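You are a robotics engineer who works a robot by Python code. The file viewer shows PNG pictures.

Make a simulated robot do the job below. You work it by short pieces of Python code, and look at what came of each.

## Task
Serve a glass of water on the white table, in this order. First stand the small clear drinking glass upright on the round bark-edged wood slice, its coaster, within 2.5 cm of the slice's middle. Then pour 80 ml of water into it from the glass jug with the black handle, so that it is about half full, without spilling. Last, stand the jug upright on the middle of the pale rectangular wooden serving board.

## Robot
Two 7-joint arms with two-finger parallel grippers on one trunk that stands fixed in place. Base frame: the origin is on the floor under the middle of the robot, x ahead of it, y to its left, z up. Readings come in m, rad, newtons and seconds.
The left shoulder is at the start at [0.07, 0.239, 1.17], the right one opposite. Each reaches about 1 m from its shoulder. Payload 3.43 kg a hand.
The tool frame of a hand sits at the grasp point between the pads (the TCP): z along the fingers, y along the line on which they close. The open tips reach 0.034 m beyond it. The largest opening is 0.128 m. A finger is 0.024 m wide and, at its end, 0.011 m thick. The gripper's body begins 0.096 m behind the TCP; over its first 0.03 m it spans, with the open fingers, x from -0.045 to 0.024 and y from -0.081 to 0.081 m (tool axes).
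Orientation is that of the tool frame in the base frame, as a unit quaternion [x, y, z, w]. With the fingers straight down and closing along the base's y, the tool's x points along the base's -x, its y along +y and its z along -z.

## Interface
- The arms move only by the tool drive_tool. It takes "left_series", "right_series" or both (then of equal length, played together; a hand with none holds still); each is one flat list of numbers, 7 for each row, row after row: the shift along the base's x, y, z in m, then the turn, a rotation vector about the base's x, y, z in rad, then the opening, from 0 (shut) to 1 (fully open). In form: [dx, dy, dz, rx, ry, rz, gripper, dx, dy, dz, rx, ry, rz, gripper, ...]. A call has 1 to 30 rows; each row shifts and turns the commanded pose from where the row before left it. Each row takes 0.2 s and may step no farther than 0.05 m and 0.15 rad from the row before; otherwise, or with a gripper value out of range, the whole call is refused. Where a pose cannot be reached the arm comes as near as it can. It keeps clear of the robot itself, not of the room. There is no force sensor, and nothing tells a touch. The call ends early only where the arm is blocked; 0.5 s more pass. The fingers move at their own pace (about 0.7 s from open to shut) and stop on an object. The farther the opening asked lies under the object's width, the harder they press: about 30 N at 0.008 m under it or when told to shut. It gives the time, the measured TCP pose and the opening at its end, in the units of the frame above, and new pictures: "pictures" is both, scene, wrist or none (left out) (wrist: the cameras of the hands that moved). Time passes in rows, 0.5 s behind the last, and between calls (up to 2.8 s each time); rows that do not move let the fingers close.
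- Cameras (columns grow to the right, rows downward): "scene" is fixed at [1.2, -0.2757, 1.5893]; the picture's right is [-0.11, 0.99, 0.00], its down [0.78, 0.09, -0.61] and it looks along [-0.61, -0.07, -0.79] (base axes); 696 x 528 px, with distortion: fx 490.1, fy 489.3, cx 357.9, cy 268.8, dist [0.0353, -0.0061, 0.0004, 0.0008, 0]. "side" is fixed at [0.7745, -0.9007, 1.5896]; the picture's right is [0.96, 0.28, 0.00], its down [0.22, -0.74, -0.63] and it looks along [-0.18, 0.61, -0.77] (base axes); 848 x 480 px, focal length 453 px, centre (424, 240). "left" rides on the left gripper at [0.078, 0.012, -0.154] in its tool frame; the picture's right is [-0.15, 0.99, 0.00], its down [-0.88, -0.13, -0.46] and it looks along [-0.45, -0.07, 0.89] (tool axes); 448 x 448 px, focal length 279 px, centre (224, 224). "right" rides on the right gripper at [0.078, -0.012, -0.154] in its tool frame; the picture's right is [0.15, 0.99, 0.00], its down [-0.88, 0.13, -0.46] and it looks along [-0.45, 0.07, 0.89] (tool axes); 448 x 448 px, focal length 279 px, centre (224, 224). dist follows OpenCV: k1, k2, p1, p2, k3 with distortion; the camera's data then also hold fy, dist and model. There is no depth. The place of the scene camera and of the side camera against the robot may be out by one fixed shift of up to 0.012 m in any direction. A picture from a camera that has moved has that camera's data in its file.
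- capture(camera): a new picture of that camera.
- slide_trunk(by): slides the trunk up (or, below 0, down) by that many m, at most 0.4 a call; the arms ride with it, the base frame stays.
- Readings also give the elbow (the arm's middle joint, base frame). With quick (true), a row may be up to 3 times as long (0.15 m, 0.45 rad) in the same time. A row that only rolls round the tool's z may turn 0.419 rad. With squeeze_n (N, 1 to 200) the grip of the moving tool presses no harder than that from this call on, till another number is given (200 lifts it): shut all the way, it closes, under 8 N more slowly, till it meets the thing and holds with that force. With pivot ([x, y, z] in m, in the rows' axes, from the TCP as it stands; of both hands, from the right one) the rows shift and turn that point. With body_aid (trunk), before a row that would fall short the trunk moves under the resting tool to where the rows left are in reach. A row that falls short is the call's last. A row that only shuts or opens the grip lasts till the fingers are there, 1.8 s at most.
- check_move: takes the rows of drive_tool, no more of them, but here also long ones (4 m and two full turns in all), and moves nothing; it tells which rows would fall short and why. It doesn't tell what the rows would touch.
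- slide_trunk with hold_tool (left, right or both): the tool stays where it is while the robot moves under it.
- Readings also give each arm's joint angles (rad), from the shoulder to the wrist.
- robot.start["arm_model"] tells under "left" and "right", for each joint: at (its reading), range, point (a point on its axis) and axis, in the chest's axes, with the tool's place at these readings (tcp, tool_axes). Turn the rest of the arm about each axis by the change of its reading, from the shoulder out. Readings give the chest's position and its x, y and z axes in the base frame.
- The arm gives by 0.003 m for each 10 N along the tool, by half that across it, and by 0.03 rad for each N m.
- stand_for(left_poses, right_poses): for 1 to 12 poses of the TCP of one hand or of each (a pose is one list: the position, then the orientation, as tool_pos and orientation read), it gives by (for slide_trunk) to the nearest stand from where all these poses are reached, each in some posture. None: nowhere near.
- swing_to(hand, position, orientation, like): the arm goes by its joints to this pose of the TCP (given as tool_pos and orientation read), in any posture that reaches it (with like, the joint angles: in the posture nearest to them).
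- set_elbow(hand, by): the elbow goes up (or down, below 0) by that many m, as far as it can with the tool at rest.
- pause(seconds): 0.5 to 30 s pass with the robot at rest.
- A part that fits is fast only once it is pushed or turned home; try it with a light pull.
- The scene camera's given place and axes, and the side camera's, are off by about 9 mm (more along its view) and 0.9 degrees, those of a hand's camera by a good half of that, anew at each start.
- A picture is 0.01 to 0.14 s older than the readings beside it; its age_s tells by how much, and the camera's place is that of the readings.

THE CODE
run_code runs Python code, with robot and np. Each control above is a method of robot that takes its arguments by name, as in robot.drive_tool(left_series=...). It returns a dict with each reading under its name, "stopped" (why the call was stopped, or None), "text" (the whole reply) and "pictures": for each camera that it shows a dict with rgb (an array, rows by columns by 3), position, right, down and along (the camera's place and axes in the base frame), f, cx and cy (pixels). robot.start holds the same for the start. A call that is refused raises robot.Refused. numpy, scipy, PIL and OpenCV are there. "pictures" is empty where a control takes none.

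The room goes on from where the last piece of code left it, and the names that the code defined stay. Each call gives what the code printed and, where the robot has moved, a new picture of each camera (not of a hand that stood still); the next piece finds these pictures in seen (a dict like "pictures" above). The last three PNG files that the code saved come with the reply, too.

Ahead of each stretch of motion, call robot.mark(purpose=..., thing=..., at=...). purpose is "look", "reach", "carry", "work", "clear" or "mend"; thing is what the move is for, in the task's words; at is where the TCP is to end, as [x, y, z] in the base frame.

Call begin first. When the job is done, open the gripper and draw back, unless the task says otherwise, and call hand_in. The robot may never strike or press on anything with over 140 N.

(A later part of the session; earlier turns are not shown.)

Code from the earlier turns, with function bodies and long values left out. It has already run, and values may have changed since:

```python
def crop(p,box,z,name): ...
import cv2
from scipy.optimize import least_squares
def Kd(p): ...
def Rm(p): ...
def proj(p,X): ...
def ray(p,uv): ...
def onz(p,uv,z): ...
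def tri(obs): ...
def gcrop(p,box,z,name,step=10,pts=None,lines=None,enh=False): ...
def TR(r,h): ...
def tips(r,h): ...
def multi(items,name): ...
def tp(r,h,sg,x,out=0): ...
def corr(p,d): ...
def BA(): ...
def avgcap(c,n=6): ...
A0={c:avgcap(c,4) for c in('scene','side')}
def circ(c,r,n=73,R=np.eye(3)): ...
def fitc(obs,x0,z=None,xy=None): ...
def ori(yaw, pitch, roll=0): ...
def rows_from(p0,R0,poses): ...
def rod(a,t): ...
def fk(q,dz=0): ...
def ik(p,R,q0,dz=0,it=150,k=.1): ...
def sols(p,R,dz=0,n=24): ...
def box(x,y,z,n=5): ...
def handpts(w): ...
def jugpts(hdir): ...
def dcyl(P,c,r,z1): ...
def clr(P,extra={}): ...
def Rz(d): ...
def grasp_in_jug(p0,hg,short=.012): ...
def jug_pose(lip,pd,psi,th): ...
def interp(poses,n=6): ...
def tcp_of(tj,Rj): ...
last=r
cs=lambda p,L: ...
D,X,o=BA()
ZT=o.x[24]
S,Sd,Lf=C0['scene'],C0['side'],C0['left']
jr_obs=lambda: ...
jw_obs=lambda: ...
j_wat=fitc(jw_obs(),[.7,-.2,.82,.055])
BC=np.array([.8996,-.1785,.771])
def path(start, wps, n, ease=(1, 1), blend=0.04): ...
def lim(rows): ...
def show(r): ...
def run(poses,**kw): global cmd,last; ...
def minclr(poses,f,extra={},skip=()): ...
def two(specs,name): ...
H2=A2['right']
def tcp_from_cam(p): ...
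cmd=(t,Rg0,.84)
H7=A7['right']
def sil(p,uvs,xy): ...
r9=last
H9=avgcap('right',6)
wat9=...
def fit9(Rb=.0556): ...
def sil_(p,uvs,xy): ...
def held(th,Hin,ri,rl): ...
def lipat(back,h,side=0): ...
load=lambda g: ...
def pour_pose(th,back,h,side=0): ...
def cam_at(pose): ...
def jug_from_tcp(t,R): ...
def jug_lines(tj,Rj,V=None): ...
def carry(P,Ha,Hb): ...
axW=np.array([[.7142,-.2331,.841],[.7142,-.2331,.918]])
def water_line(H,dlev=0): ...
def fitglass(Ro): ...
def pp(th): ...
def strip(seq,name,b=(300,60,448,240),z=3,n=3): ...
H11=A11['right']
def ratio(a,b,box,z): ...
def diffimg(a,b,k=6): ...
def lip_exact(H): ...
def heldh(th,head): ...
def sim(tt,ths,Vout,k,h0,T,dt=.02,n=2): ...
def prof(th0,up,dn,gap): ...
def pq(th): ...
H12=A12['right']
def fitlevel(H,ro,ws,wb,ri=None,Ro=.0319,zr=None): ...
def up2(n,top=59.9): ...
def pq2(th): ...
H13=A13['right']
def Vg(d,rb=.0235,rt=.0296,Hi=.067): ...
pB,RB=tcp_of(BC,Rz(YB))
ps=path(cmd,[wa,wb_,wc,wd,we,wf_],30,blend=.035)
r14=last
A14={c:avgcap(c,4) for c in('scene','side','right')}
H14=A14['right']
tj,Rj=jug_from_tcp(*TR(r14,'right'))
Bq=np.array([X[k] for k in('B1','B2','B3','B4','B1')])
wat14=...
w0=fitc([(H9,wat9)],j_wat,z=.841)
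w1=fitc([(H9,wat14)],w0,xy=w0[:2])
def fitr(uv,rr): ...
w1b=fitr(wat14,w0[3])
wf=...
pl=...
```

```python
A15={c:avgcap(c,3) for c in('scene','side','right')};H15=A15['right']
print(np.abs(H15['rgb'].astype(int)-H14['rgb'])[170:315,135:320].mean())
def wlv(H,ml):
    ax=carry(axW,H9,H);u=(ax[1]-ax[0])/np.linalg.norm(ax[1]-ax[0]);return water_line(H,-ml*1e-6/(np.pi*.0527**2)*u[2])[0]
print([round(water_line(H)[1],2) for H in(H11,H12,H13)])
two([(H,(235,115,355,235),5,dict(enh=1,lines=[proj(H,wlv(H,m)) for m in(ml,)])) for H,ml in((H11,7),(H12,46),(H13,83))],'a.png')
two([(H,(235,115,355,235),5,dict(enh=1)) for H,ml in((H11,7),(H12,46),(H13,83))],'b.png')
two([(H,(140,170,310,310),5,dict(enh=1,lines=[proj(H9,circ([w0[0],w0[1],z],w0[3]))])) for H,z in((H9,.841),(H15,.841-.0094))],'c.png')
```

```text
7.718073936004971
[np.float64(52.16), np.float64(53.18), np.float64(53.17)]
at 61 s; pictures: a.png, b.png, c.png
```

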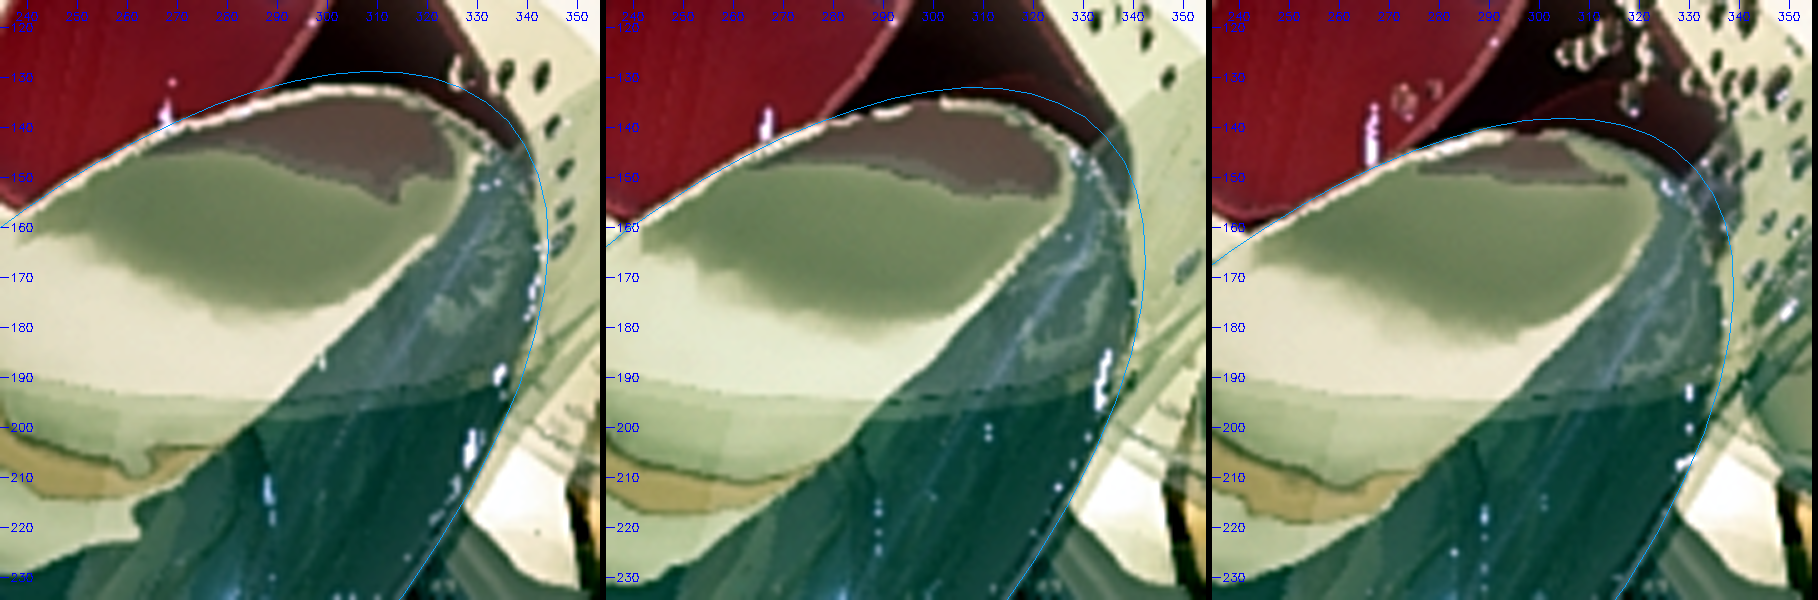

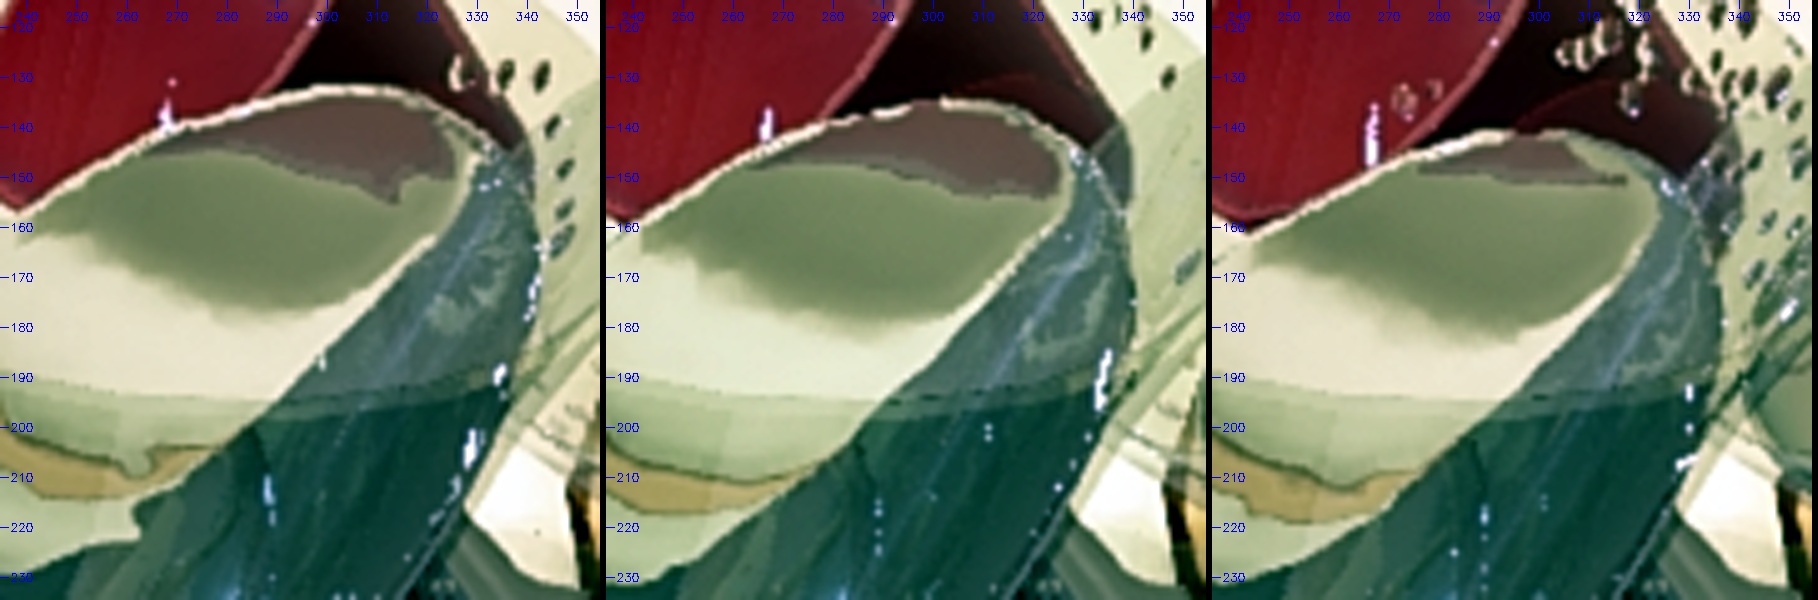

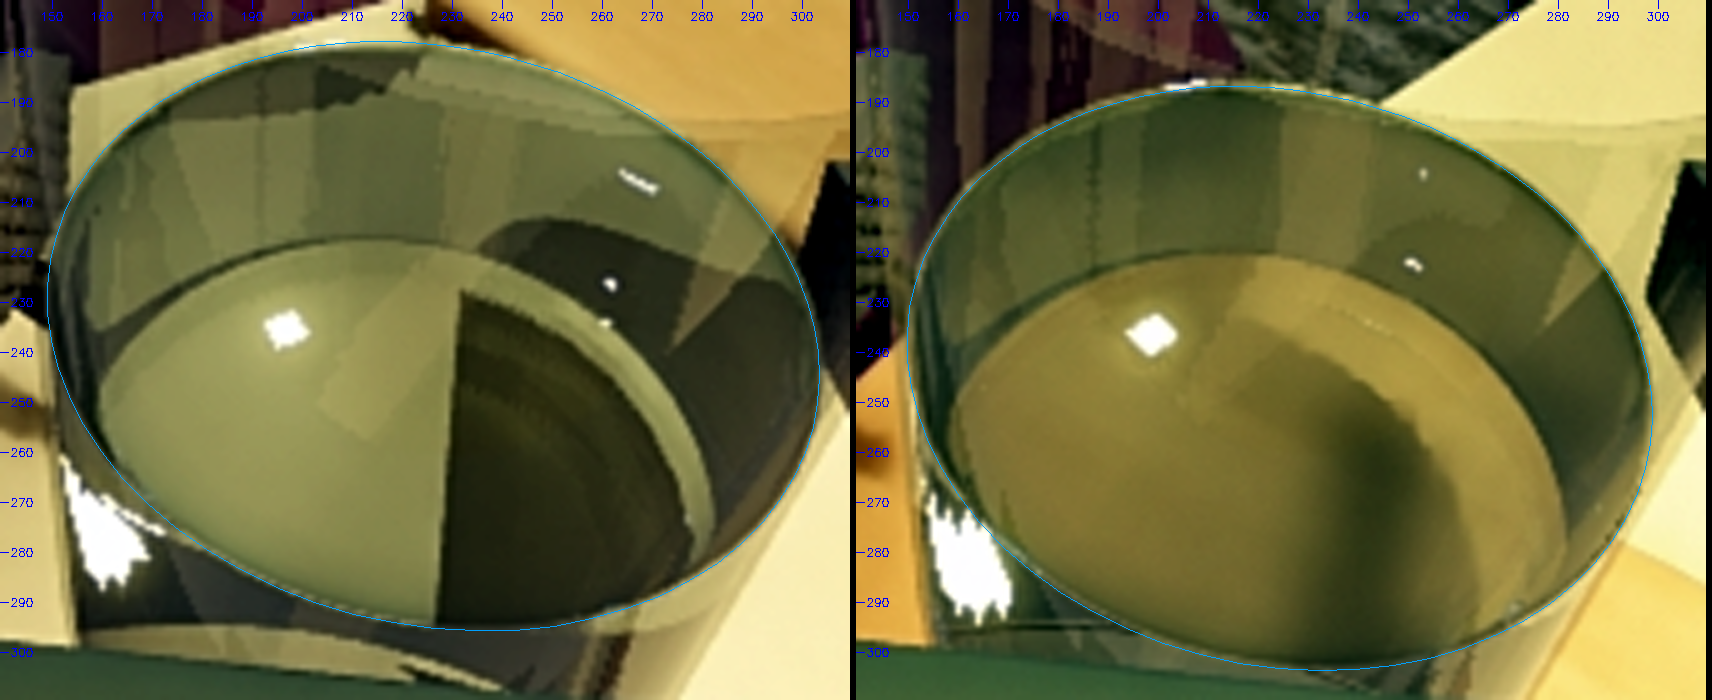

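```python
r=run(path(cmd,[(pB+[0,0,-.001],RB,0.)],7))
```

```text
t 62.5 stopped None tcp [ 0.8922 -0.1863  0.8721] cmd-meas [-0.0009 -0.0022 -0.008 ] [-0.58  0.21  0.12] w 0.1103 q [1.148, 0.6, -1.351, 1.096, -0.986, 0.26, -0.935]
at 62 s; pictures: scene, right, side
```

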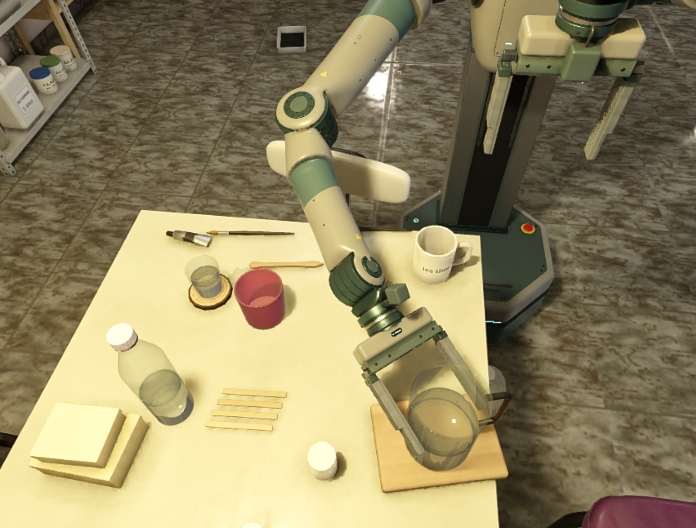

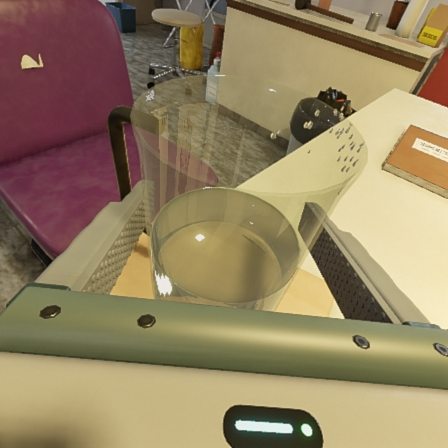

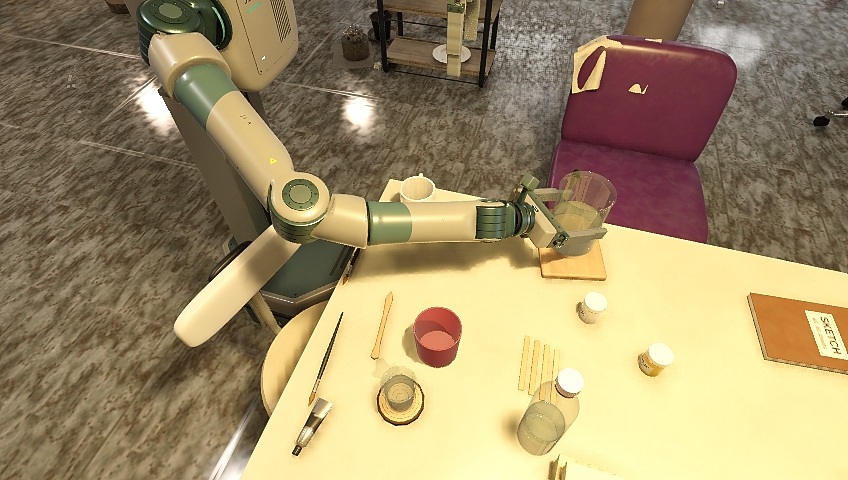

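```python
r16=last;P16=dict(seen);A16={c:avgcap(c,3) for c in('scene','side','right')}
print(tcp_from_cam(P16['right'])[0],r16['chest position'],r14['chest position'],r16['text'])
print('fk',fk(np.array(r16['right_joint angles']))[0],fk(np.array(r14['right_joint angles']))[0],fk(np.array(r9['right_joint angles']))[0])
tj,Rj=jug_from_tcp(*TR(r16,'right'));print(tj,Rj[:,2])
two([(A16[c],b,6,dict(lines=[proj(A16[c],l) for l in jug_lines(tj,Rj)+[Bq]],pts=proj(A16[c],[BC]))) for c,b in(('scene',(360,350,520,500)),('side',(520,150,630,290)))],'a.png')
two([(A16[c],b,6,{}) for c,b in(('scene',(360,350,520,500)),('side',(520,150,630,290)))],'b.png')
two([(H14,(100,60,380,310),3,{}),(A16['right'],(100,60,380,310),3,{})],'c.png')
```

```text
[ 0.8933 -0.1875  0.8706] [0.0048, -0.0012, 1.1677] [0.0064, -0.002, 1.1692] time_s: 62.5
left_tool_pos: [0.6039, -0.0842, 1.1621]
left_orientation: [0.0, 1.0, 0.001, -0.001]
left_width: 0.1278
left_joint angles: [1.92, 0.033, -1.459, 1.255, -1.274, 1.789, -1.868]
left_elbow: [0.4696, 0.2197, 1.3191]
right_tool_pos: [0.8922, -0.1863, 0.8721]
right_orientation: [0.768, 0.277, 0.542, -0.199]
right_width: 0.1103
right_joint angles: [1.148, 0.6, -1.351, 1.096, -0.986, 0.26, -0.935]
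right_elbow: [0.4148, -0.456, 1.0214]
right joints allow a turn about the tool's z of: [5.585, -2.094]
trunk travel left (down, up): [-0.65, 0.29]
chest position: [0.0048, -0.0012, 1.1677]
chest axes: [[1.0, 0.0001, -0.0044], [-0.0001, 1.0, 0.0012], [0.0044, -0.0012, 1.0]]
fk [ 0.8883 -0.1863  0.8755] [ 0.8868 -0.1852  0.8964] [ 0.7039 -0.2429  0.8574]
[ 0.9009 -0.1754  0.7781] [-0.0037 -0.0101  0.9999]
at 62 s; pictures: a.png, b.png, c.png
```

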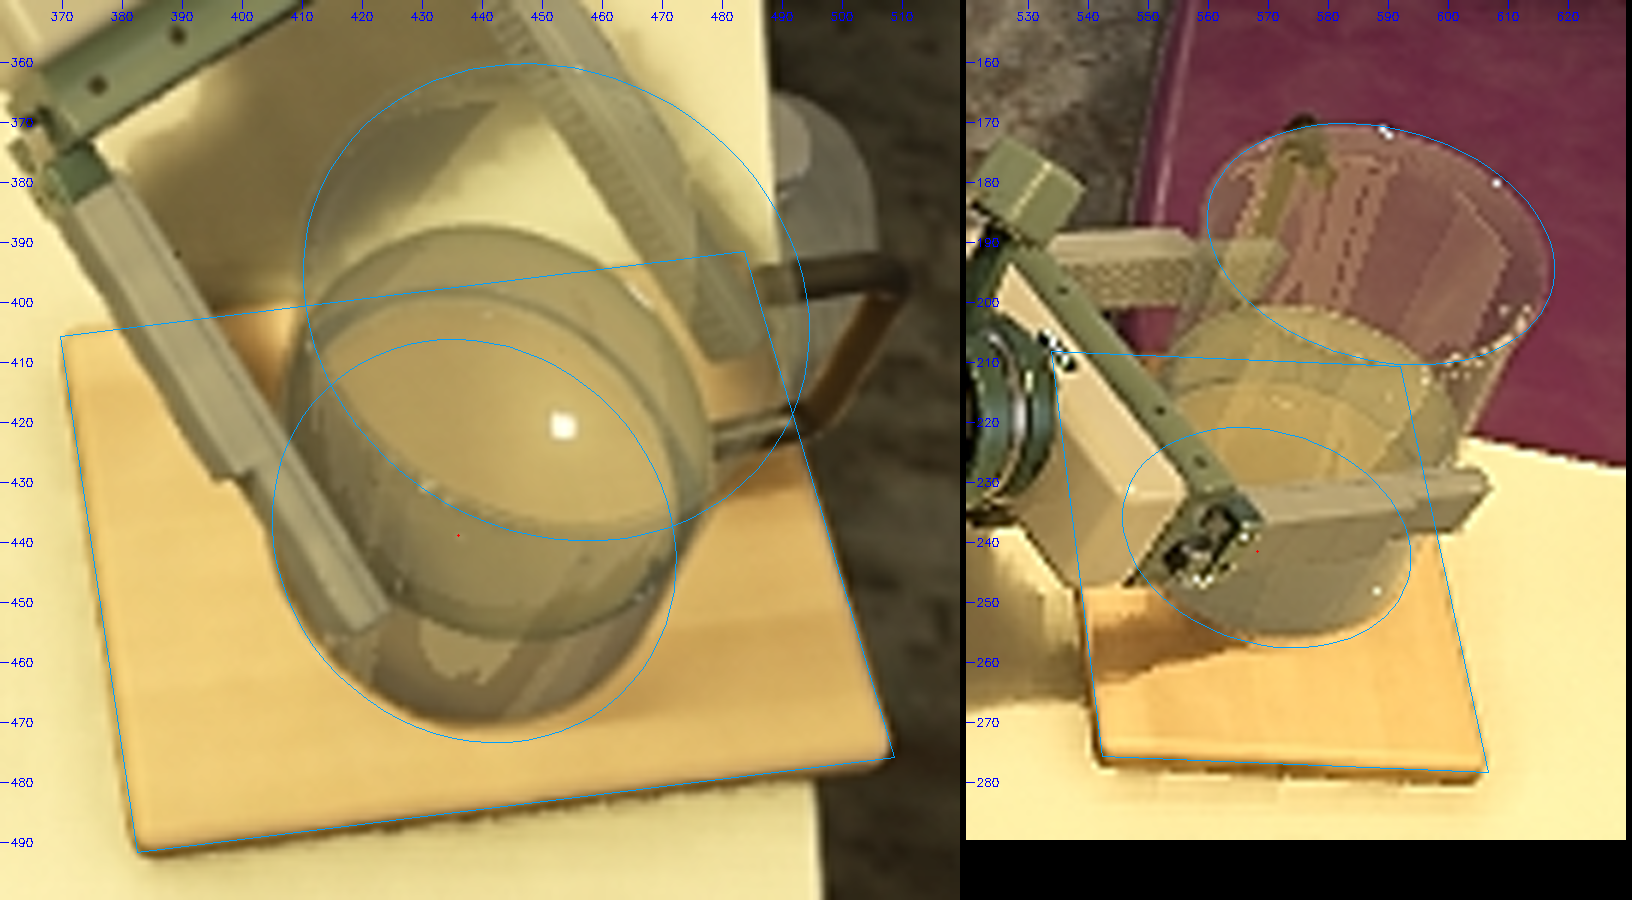

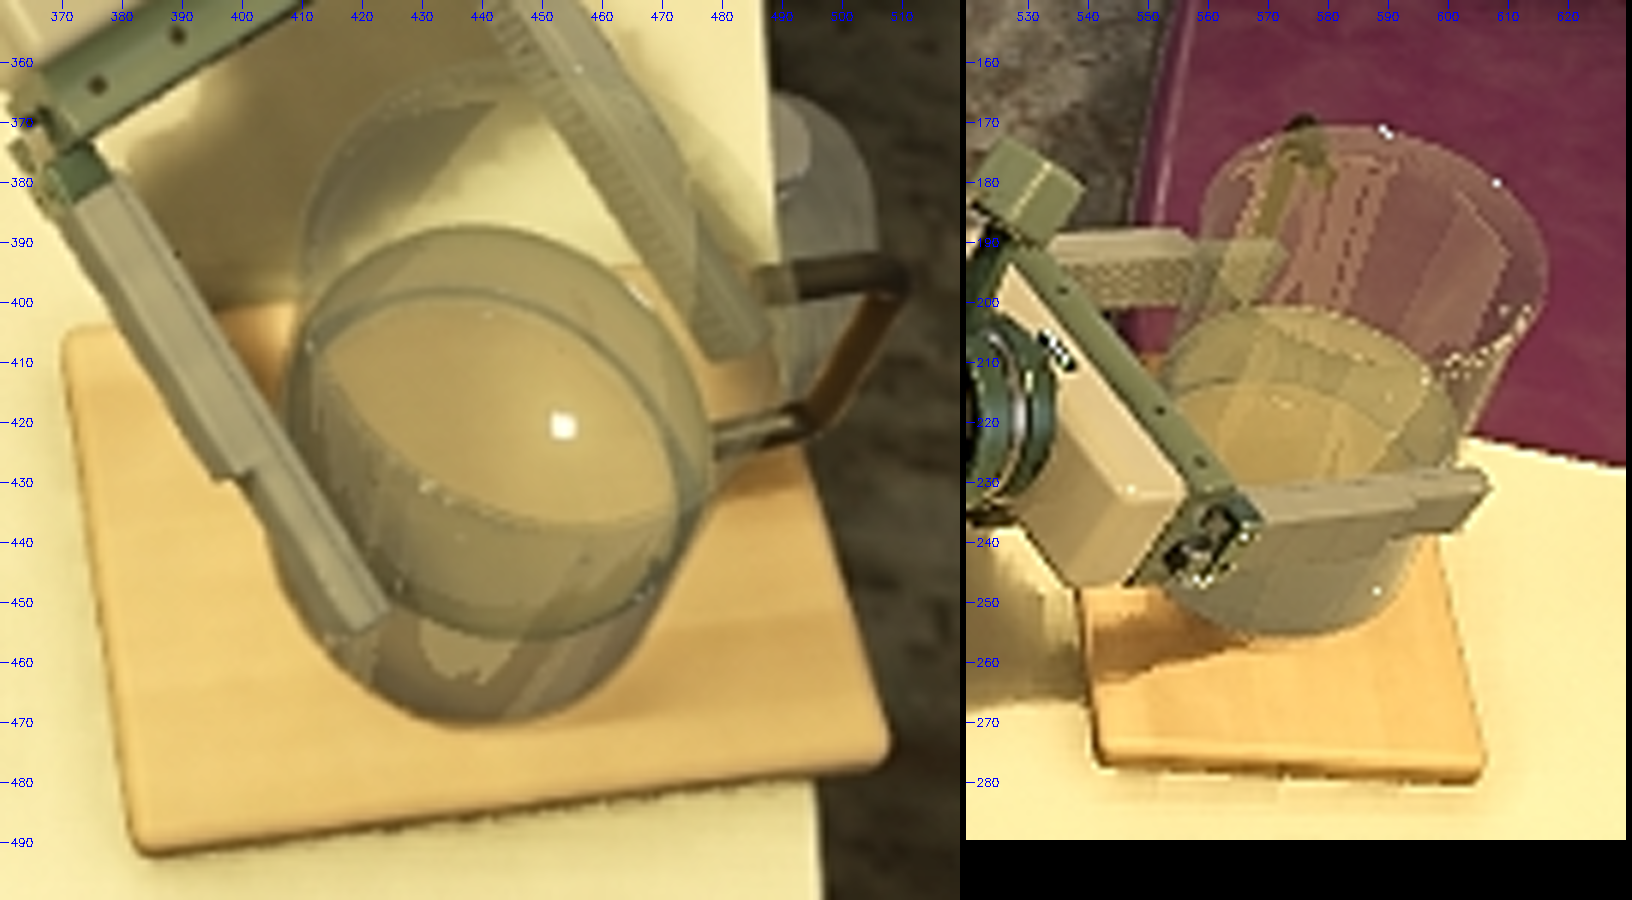

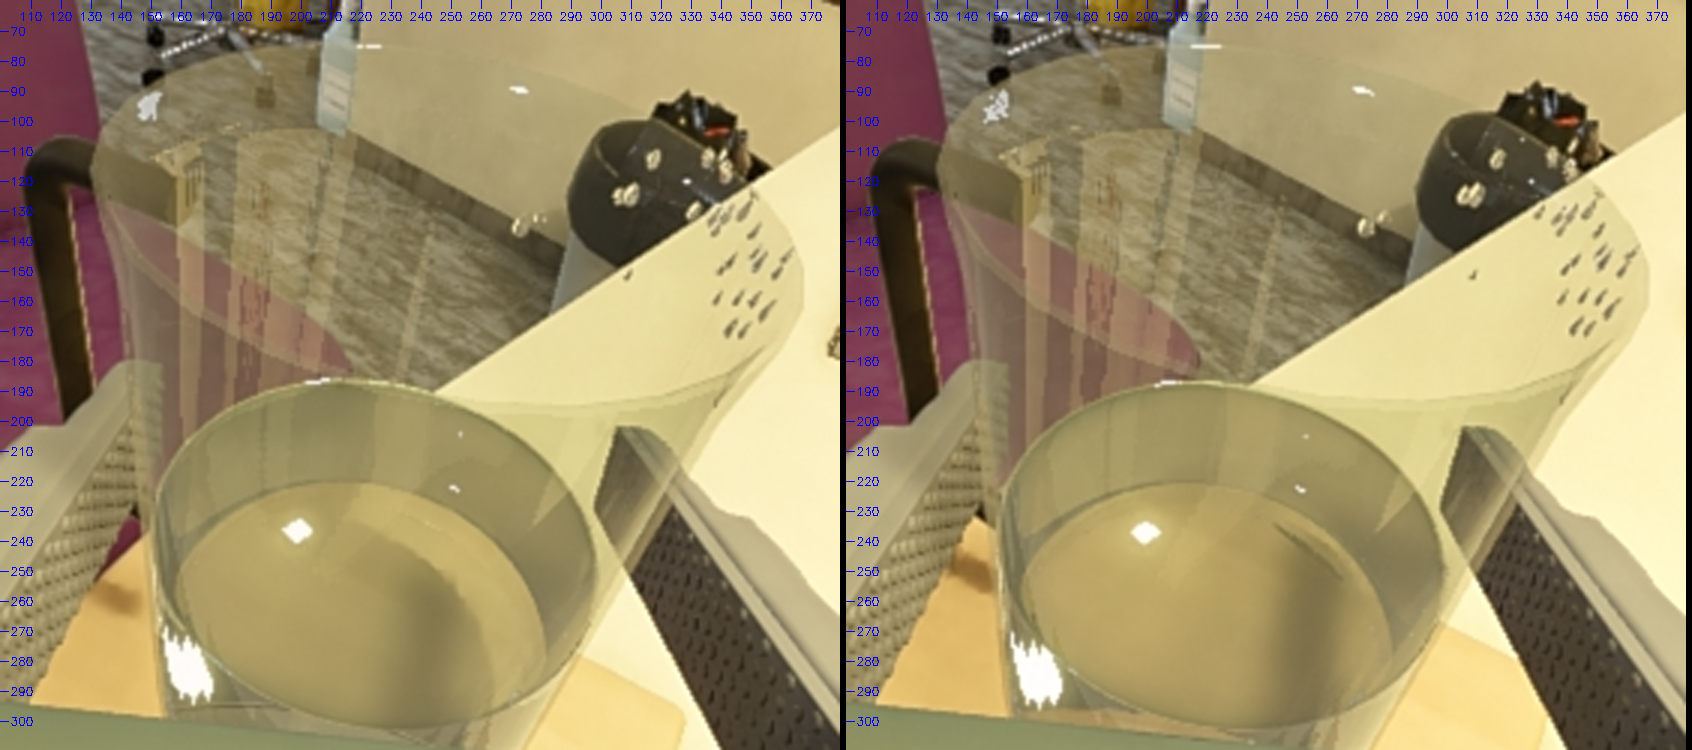

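```python
p0=cmd[0]+[0,0,.005]
back=p0-RB[:,2]*.105;end=p0-RB[:,2]*.16+[0,0,.05]
robot.mark(purpose='clear',thing='glass jug',at=[float(v) for v in end])
r=run([(p0,RB,0.9),(p0,RB,1.)])
if r['right_width']>.124:
    ps=path(cmd,[(back,RB,1.),(end,RB,1.)],11,blend=.025)
    print(minclr(ps,lambda g:handpts(.126),{'jug':(BC[:2],.056,.935)}))
    ck=robot.check_move(right_series=rows_from(cmd[0],cmd[1],ps))['text'];print(ck)
    if ck.startswith('every'): r=run(ps)
```

```text
t 63.4 stopped None tcp [ 0.8923 -0.1866  0.87  ] cmd-meas [-0.001  -0.0019 -0.0009] [-0.41  0.01  0.17] w 0.1281 q [1.152, 0.602, -1.36, 1.101, -0.988, 0.255, -0.929]
{'jug': 0.005, 'table': 0.082, 'pot': 0.085, 'red': 0.104}
every row is in reach
t 66.8 stopped None tcp [ 0.7753 -0.2839  0.9726] cmd-meas [ 0.0008 -0.0012  0.0012] [-0.43 -0.    0.02] w 0.1281 q [1.47, 1.023, -1.742, 1.634, -0.984, 0.112, -0.677]
at 67 s; pictures: scene, right, side
```

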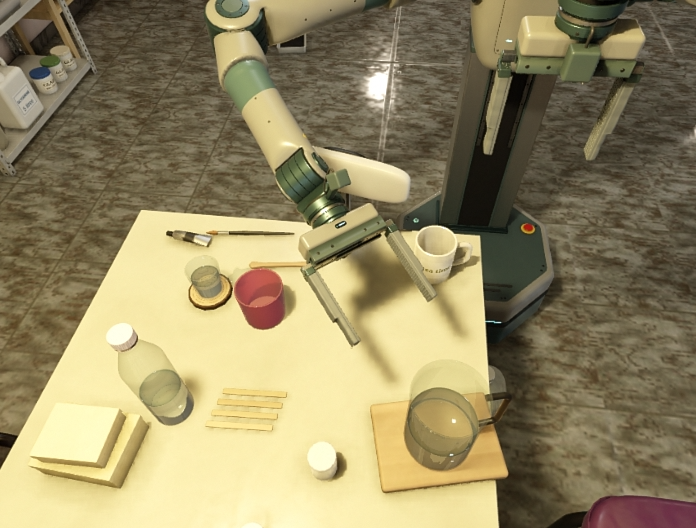

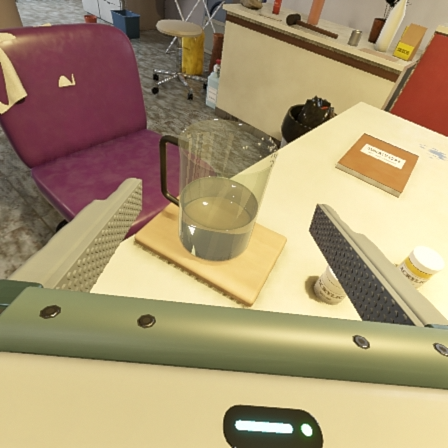

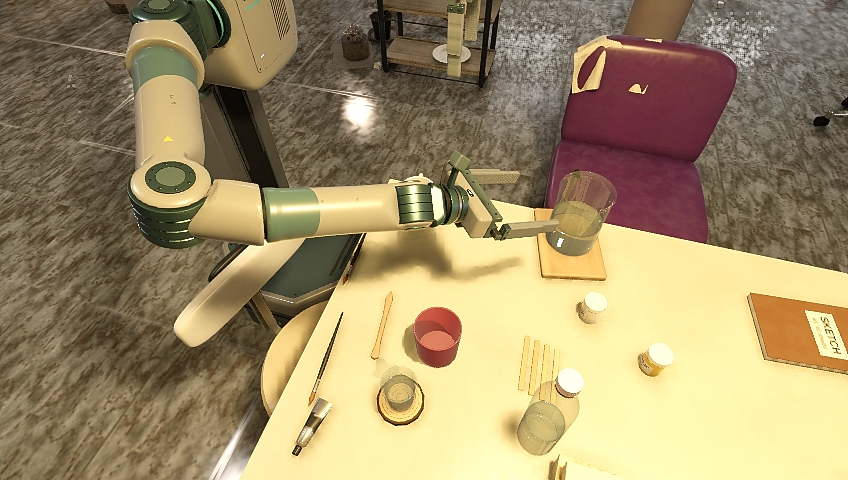

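```python
AF={c:avgcap(c,3) for c in('scene','side','right')}
two([(diffimg(AF['scene'],A0['scene'],4),(20,200,520,520),2,{})],'a.png')
two([(diffimg(AF['side'],A0['side'],4),(260,150,700,480),2,{})],'b.png')
L=[np.r_[BC[:2],.776,.053],np.r_[BC[:2],.935,.057]]
two([(AF['right'],(125,105,300,315),4,dict(lines=cs(AF['right'],L))),(AF['scene'],(175,245,265,315),8,{})],'c.png')
```

```text
at 67 s; pictures: a.png, b.png, c.png
```

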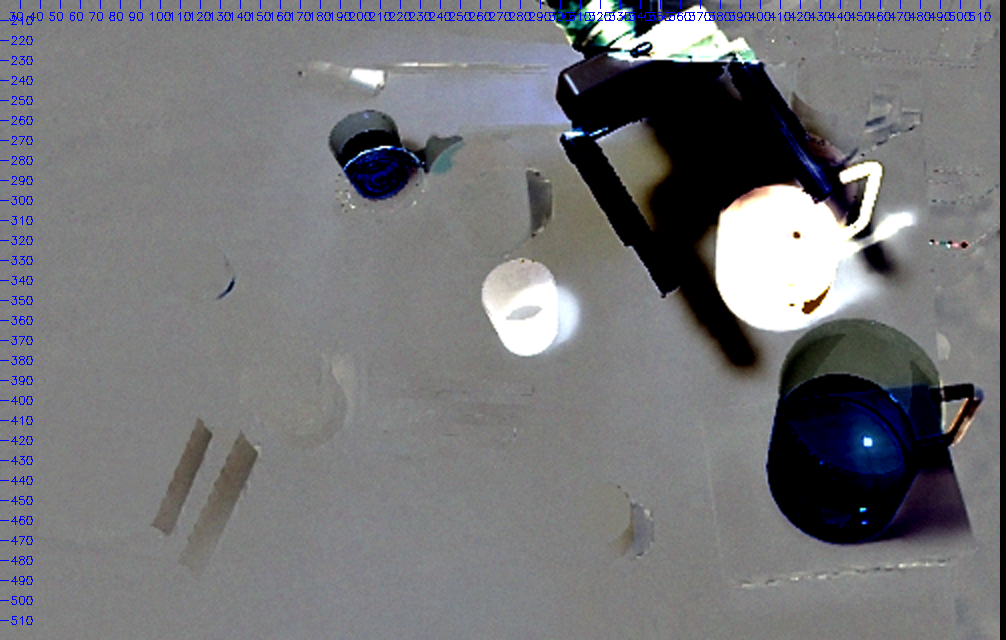

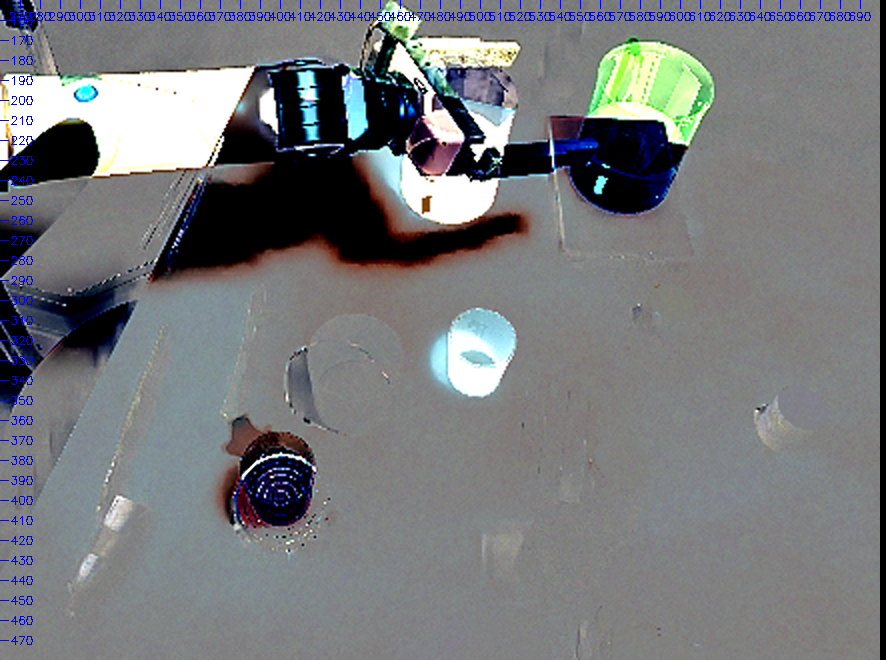

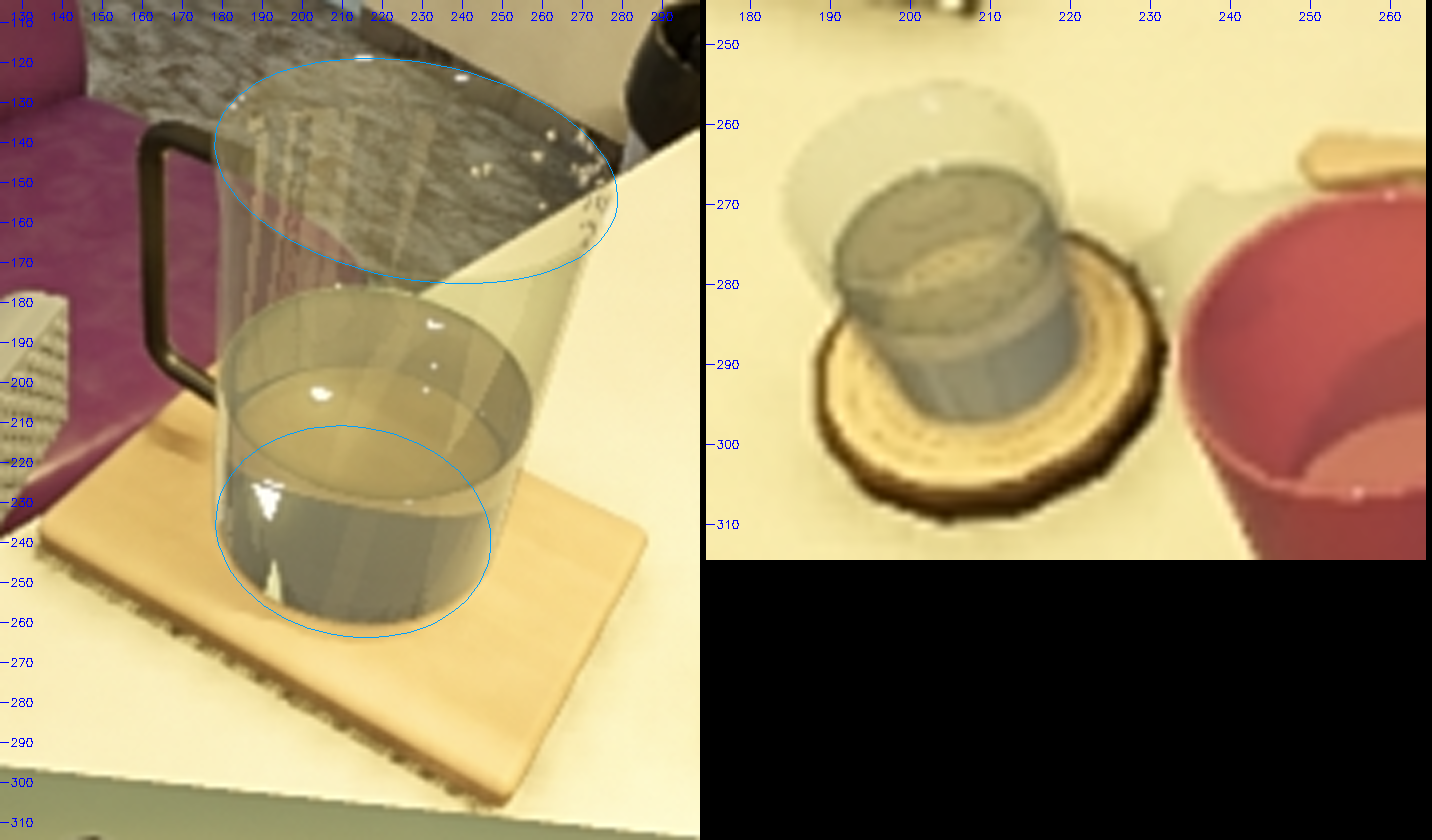

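Request:
hand_in()

```text
Handed in.
```

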